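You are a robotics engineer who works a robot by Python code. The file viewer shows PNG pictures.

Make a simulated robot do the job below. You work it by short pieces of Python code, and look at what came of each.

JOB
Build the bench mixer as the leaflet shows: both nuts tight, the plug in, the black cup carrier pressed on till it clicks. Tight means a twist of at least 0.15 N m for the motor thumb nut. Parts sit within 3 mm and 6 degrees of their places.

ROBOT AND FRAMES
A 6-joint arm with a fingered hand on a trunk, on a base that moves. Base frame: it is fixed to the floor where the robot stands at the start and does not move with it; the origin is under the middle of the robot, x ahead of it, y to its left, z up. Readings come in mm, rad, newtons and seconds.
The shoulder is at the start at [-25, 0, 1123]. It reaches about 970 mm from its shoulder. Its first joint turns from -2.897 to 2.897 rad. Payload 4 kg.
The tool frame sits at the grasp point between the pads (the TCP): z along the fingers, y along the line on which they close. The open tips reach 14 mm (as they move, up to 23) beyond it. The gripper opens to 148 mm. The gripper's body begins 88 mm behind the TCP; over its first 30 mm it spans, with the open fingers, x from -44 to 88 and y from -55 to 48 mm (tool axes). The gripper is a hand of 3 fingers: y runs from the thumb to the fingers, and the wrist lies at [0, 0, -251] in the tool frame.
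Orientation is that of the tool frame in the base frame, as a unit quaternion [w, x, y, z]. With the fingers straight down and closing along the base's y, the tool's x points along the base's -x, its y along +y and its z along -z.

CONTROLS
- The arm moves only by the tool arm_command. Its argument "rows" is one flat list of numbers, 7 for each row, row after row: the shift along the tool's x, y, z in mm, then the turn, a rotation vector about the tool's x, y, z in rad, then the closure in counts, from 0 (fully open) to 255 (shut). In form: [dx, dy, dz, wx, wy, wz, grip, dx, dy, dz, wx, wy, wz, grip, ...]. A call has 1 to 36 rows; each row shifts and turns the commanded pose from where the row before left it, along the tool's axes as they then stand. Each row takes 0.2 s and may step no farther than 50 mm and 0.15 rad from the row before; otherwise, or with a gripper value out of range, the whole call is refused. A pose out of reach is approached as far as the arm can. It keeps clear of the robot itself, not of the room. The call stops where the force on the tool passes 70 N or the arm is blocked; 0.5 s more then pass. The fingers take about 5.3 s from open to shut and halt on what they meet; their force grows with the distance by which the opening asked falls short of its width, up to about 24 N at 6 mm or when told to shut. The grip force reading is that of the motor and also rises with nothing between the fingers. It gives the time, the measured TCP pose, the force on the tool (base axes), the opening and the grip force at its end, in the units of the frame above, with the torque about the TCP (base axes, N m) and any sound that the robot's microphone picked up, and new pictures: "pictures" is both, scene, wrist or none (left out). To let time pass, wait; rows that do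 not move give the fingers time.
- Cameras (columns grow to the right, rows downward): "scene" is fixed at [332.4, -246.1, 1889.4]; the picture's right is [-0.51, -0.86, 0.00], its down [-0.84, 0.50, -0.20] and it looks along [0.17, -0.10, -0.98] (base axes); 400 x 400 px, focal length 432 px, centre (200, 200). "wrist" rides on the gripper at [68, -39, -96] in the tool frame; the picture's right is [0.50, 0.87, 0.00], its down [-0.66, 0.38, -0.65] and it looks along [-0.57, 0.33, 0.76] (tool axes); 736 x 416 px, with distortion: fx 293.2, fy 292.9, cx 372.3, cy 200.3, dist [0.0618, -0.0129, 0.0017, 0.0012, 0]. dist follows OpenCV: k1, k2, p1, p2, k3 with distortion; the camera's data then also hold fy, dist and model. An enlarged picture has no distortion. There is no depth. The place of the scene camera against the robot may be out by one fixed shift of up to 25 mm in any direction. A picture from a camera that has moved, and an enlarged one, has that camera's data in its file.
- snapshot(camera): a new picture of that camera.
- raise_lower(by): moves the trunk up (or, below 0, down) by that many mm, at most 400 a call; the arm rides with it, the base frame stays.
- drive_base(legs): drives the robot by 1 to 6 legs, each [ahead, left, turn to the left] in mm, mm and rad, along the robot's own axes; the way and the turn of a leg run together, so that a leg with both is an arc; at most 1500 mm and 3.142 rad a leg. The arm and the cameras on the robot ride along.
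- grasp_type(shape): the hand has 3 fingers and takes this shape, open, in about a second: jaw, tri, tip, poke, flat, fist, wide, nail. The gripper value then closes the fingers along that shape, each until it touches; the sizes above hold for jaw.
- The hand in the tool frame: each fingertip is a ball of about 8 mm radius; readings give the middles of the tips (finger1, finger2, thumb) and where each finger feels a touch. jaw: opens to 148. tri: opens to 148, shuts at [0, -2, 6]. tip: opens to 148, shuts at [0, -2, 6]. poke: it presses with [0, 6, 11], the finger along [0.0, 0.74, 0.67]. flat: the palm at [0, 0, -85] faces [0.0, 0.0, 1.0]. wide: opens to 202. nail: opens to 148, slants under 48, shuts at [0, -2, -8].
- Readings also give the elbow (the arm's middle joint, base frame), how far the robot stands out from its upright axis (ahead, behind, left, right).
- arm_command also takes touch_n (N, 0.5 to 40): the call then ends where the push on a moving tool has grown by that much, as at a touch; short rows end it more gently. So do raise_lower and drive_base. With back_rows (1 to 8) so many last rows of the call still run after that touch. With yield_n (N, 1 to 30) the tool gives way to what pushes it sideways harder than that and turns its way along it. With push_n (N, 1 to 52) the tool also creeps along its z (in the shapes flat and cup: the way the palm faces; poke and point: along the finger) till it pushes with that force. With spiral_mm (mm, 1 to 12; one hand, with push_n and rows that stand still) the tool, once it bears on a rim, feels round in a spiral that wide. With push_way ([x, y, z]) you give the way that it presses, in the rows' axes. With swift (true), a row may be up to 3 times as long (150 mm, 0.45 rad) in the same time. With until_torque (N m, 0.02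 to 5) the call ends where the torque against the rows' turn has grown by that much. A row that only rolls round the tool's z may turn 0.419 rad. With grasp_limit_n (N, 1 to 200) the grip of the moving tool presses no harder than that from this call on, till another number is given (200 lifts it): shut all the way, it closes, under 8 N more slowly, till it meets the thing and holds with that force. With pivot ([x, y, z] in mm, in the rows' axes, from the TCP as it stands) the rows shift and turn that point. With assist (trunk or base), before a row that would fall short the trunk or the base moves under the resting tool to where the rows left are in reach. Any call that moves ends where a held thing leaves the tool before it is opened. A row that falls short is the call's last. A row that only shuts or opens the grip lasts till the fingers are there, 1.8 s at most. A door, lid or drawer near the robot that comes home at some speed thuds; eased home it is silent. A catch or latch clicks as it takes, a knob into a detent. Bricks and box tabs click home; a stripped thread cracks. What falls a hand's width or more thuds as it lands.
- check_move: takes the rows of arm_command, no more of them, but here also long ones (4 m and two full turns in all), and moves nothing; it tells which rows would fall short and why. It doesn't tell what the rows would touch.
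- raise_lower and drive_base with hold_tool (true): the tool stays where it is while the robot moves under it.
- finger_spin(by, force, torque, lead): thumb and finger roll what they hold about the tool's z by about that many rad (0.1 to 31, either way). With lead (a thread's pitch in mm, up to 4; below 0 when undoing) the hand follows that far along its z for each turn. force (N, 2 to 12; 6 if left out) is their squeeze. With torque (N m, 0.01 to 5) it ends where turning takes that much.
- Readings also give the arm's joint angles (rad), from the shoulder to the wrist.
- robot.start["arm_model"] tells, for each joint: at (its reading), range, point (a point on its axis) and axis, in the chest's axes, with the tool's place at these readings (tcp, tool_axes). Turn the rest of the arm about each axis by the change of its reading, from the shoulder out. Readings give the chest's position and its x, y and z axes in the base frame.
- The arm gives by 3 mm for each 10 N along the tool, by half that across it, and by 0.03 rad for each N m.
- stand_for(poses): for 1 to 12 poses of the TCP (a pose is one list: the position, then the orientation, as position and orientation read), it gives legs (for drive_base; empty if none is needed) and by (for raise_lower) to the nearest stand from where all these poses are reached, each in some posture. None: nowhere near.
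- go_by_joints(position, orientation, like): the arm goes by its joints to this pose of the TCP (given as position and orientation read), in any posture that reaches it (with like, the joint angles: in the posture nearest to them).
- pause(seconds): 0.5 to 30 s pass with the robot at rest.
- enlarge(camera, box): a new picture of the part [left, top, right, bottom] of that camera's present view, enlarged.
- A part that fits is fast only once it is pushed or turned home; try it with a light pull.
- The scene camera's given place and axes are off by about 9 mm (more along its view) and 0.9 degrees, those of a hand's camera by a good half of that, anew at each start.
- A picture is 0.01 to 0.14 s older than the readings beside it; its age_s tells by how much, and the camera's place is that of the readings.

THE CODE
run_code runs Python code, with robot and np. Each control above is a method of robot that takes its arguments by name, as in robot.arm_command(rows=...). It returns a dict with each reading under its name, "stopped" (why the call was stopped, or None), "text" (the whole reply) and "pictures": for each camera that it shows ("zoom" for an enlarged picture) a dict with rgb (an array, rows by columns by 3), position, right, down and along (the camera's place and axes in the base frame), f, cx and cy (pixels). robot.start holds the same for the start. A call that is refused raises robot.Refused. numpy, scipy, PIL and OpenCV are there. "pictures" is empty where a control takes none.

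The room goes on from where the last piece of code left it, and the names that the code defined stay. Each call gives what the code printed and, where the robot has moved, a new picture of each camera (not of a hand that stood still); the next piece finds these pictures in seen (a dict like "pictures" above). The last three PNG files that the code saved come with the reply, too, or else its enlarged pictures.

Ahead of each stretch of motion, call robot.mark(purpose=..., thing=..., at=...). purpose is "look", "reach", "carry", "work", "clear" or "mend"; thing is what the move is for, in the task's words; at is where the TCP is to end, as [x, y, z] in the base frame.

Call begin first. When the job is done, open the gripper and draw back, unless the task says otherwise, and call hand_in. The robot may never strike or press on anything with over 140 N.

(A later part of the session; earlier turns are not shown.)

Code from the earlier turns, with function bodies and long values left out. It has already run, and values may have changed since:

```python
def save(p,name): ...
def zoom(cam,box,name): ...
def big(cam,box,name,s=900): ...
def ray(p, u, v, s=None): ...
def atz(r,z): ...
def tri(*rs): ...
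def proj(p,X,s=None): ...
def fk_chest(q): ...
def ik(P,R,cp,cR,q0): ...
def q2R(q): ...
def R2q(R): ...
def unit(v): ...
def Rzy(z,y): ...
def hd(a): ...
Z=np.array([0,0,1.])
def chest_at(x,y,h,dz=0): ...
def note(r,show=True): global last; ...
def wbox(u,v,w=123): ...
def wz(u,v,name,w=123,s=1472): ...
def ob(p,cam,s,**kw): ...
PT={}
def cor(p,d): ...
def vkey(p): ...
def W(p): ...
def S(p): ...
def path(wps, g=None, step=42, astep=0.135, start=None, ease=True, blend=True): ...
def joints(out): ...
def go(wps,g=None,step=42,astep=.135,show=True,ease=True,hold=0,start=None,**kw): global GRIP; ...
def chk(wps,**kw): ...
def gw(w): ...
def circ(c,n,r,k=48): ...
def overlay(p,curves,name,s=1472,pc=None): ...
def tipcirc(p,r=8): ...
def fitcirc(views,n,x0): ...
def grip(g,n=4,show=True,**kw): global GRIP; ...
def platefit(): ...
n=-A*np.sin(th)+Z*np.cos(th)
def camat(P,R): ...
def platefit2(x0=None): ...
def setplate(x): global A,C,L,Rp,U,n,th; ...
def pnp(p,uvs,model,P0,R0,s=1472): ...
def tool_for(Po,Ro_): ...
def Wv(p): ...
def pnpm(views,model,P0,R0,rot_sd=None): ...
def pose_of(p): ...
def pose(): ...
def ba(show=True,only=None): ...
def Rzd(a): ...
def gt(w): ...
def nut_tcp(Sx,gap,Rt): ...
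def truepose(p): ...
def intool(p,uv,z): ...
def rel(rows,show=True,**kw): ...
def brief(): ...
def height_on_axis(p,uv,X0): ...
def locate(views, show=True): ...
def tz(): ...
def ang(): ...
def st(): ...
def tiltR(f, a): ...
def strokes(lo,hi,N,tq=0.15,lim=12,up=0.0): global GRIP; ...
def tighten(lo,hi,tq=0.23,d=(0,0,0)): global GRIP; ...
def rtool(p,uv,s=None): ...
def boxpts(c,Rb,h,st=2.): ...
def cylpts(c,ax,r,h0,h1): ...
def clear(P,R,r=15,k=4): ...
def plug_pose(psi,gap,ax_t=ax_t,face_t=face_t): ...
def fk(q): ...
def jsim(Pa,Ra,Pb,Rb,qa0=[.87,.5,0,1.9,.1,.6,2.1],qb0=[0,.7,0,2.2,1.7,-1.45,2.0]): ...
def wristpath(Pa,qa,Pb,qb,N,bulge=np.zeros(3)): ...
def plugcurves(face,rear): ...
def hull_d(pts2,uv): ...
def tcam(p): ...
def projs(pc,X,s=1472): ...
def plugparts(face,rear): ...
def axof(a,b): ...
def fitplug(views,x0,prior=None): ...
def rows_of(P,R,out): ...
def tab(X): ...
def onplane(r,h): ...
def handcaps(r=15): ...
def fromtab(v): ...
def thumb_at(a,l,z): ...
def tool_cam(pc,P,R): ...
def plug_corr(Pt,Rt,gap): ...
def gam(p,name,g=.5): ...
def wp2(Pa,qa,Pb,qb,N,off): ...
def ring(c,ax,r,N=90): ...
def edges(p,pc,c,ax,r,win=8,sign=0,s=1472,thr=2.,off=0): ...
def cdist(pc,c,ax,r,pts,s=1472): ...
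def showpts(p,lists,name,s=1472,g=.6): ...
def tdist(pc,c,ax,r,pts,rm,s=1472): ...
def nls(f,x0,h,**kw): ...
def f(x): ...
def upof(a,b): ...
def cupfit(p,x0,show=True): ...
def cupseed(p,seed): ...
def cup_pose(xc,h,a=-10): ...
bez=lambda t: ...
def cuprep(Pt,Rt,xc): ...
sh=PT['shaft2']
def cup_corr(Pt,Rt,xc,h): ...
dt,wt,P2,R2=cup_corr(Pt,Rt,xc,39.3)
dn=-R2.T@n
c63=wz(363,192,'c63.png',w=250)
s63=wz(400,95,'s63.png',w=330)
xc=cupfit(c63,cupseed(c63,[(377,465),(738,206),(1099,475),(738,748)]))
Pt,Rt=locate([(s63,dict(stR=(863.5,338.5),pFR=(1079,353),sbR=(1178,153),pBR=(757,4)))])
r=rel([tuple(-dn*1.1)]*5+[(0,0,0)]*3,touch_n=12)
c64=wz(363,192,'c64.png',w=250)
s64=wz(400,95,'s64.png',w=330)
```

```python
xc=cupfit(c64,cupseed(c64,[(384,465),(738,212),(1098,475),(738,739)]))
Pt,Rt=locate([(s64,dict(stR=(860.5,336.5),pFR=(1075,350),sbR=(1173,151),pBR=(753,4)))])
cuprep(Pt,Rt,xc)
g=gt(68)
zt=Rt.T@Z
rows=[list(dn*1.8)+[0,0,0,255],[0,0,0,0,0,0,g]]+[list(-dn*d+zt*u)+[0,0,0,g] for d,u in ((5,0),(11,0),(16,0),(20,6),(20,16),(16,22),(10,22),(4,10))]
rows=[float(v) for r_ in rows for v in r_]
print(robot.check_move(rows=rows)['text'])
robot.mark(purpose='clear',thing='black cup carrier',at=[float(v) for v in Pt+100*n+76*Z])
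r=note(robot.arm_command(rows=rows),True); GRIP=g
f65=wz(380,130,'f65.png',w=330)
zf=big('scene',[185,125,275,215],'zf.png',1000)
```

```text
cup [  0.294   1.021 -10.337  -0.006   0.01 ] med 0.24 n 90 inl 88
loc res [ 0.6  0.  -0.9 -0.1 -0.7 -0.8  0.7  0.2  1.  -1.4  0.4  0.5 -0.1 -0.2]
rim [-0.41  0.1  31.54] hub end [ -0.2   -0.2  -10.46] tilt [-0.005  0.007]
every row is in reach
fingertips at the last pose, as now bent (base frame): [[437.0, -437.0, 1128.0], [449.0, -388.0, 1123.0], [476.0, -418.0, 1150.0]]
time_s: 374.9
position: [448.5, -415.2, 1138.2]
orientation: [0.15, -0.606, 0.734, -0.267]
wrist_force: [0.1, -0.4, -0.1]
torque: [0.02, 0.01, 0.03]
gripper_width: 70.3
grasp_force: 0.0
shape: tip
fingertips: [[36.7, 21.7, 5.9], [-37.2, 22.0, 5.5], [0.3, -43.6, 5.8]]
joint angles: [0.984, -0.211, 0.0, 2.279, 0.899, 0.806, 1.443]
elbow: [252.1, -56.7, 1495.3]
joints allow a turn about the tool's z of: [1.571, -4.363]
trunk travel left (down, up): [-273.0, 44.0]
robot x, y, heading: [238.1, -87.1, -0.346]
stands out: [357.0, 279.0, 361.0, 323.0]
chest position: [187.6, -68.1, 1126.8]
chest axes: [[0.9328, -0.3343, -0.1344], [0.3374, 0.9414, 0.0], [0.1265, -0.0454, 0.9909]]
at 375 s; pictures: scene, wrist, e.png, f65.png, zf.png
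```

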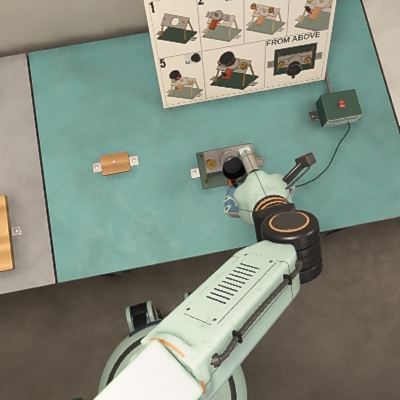

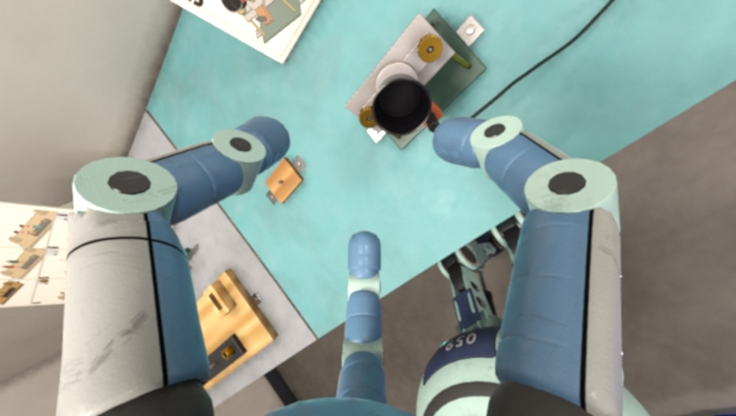

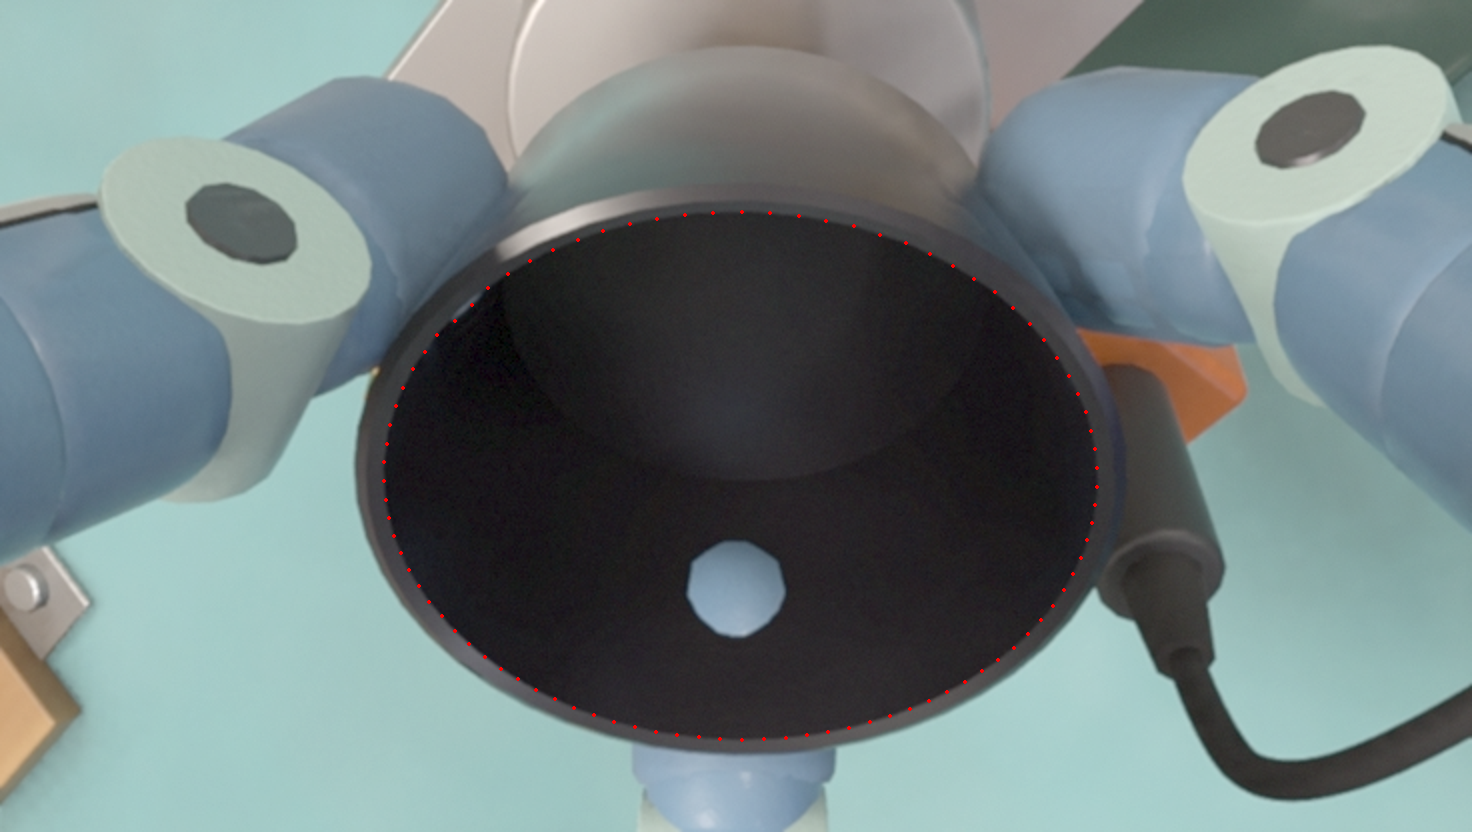

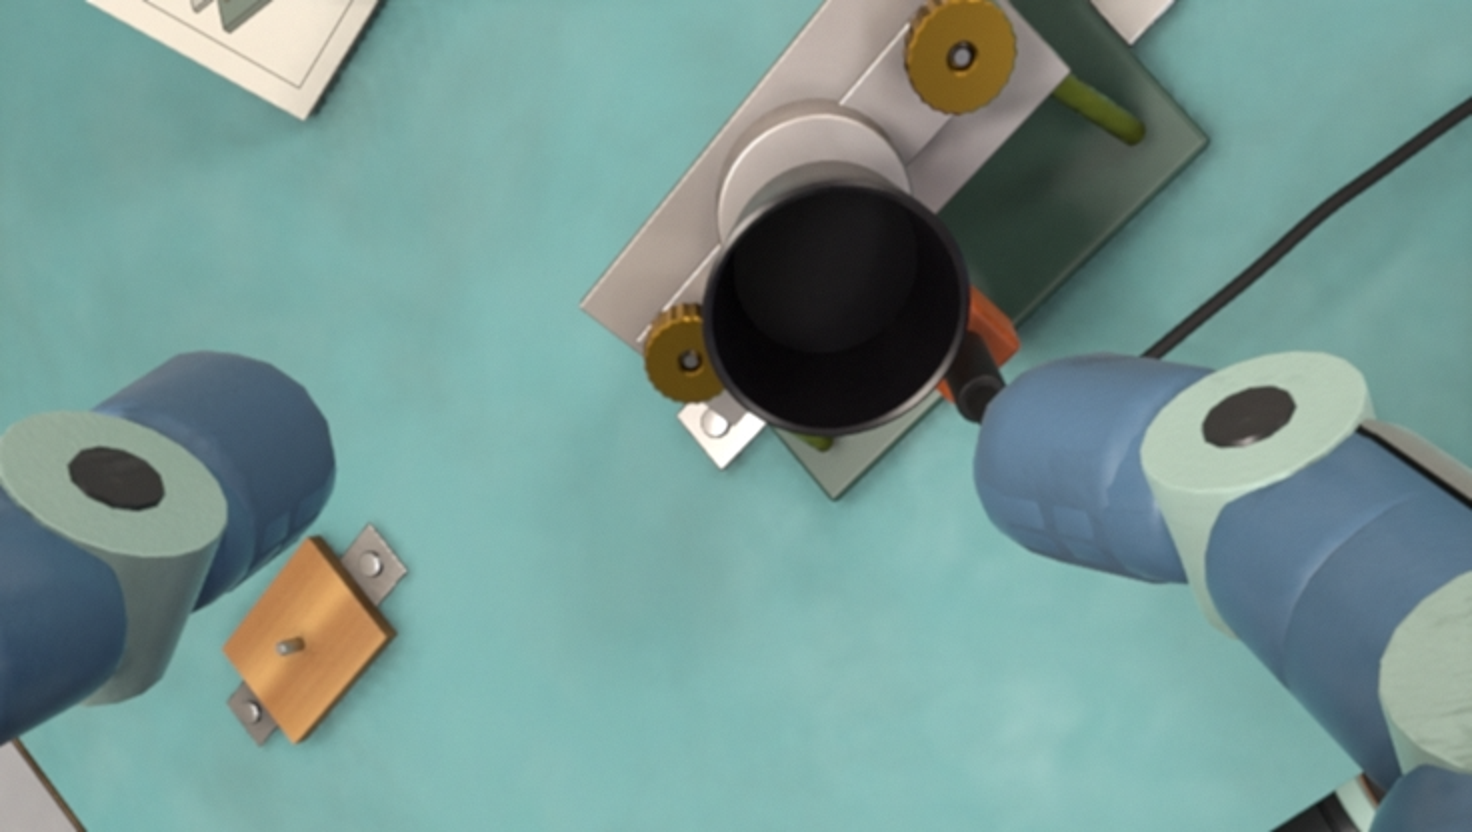

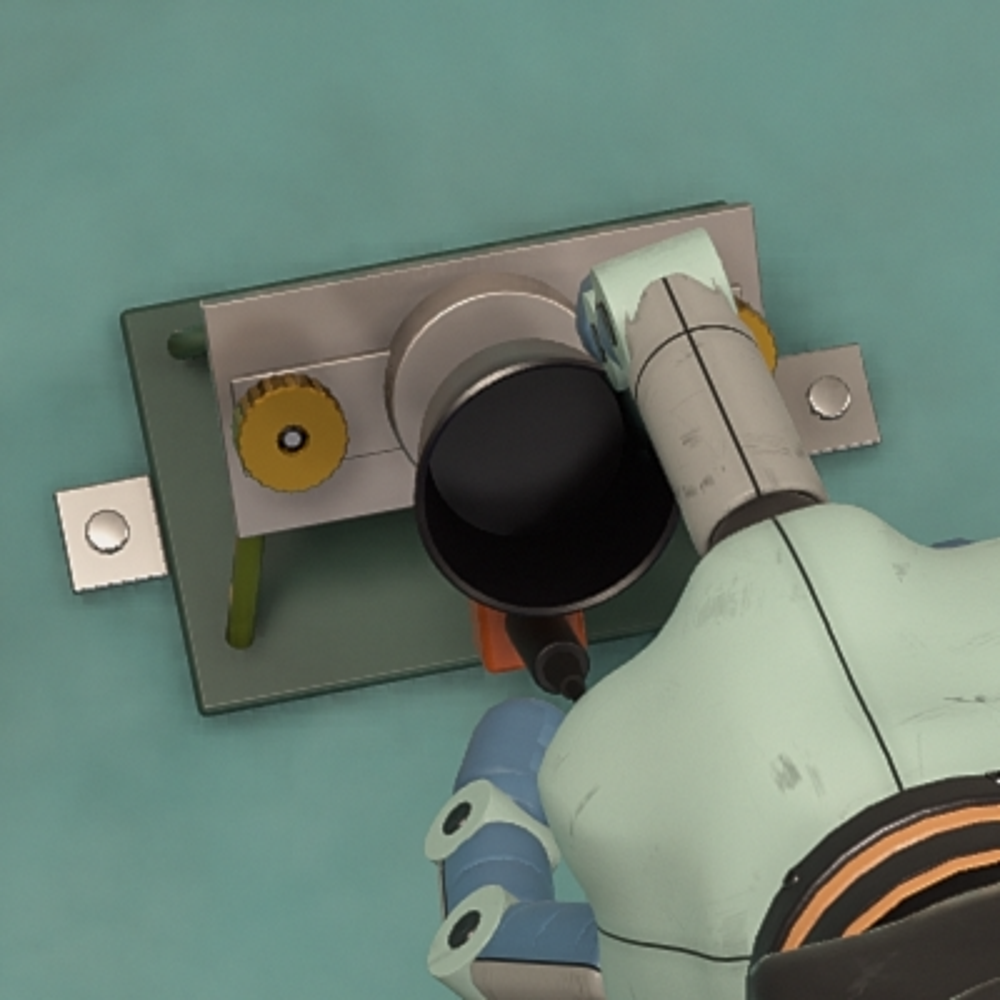

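```python
cv=[circ(sh+31.6*n,n,25)]+plugcurves(PT['sock2'],n)[:4]
overlay(zf,cv,'zf.png',s=1000,pc=S(zf))
locate([(f65,dict(stR=(961.5,57),stL=(689,360),pFR=(1070,73),pBL=(580,304)))])
overlay(f65,cv,'f65.png',pc=Wv(f65))
_=big('scene',[130,0,390,230],'all.png',1100)
```

```text
loc res [-0.3 -0.1  1.   0.1 -0.7 -1.   0.7  1.3  1.8  0.4  0.4 -0.3  1.1 -0.3]
at 375 s; pictures: zf.png, f65.png, all.png
```

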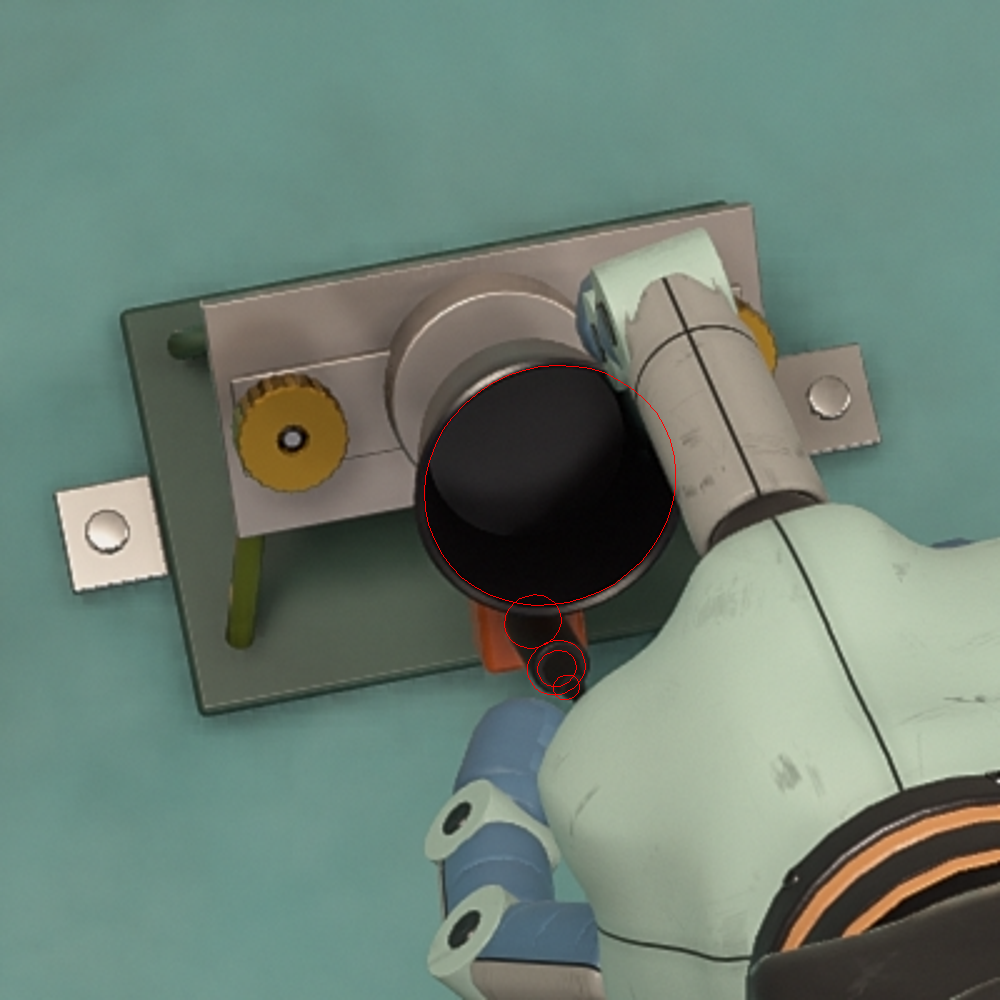

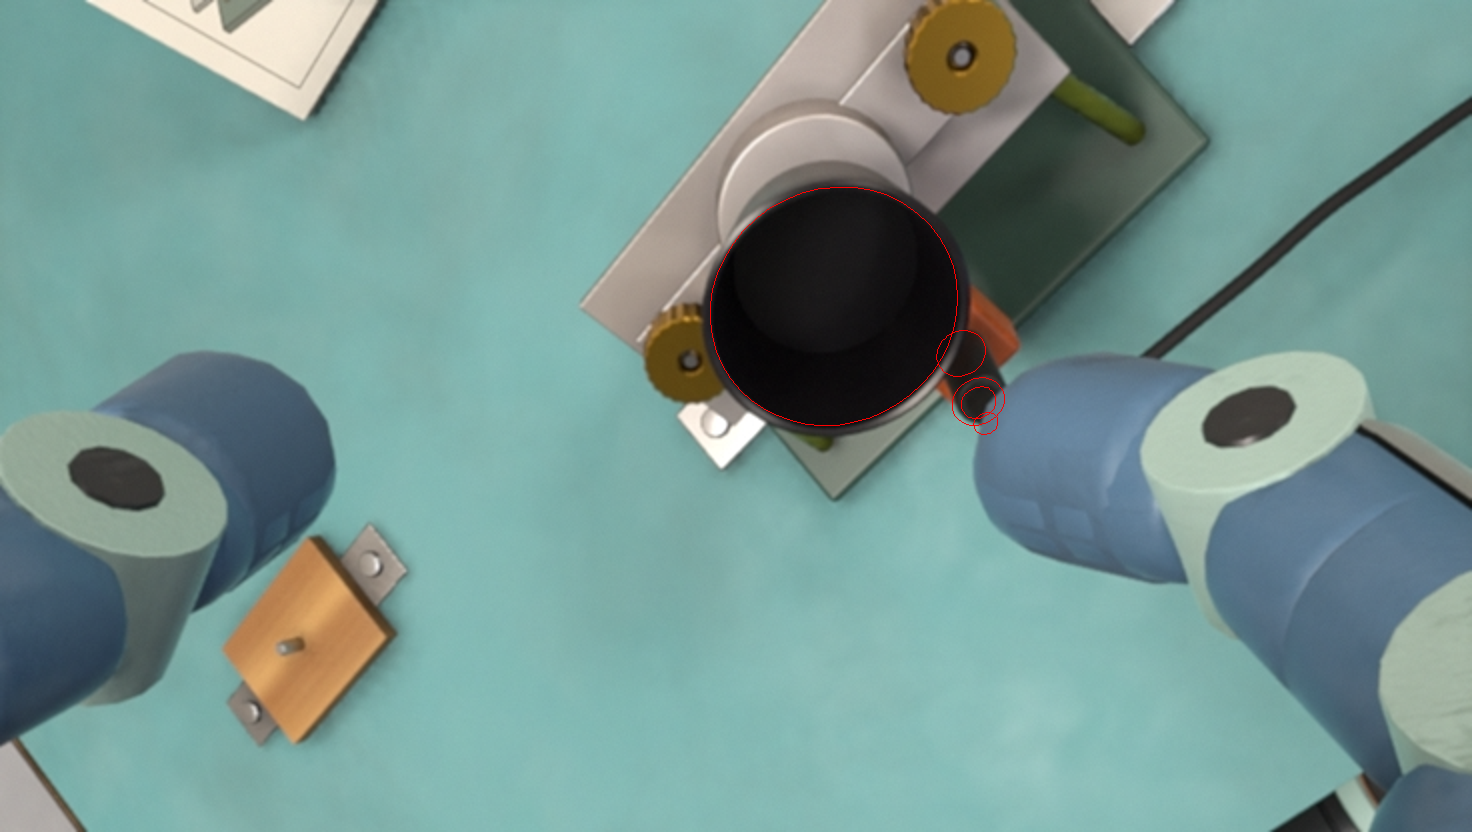

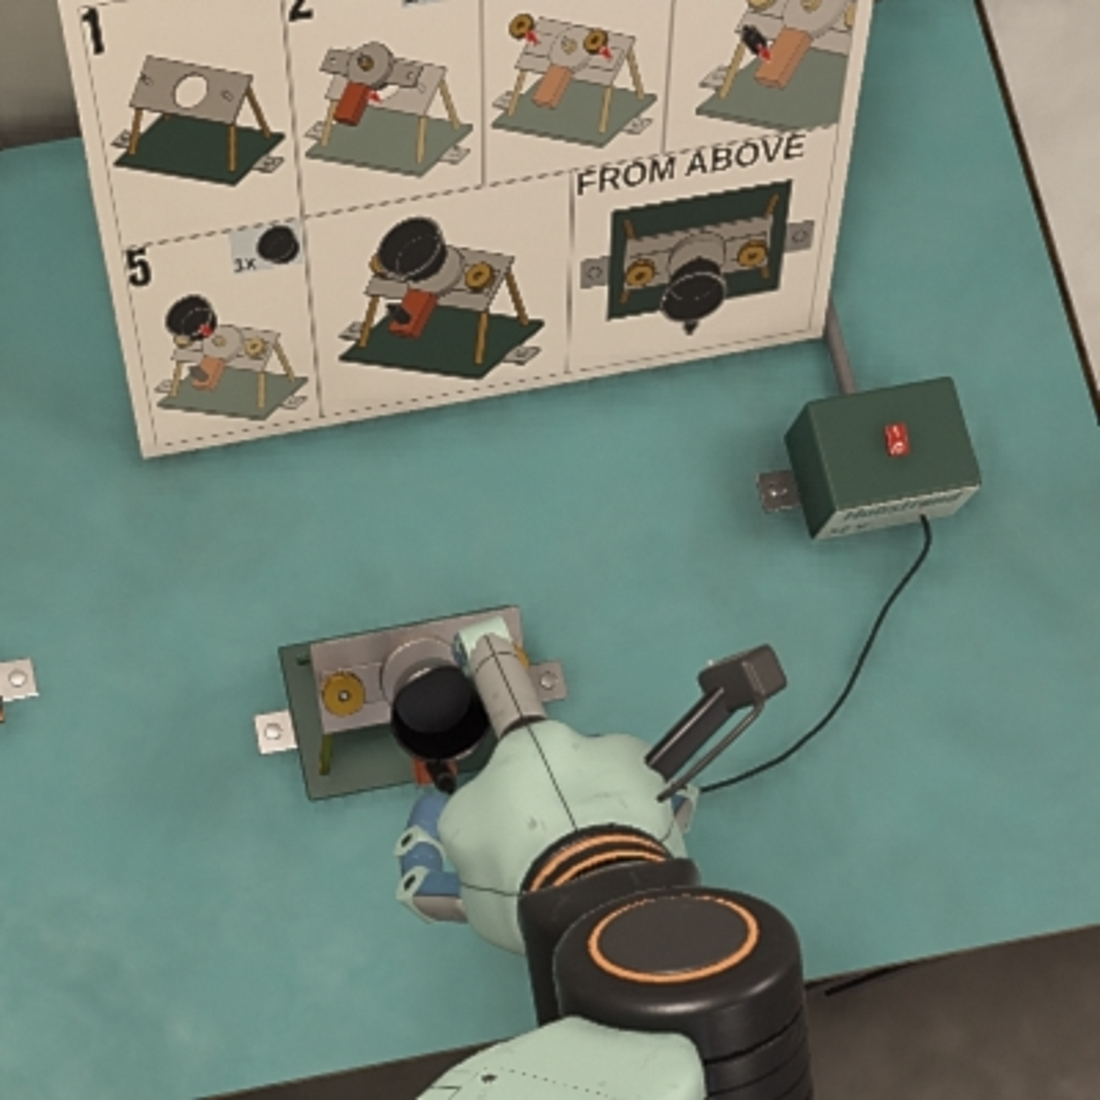

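Request:
hand_in()

```text
Handed in.
```

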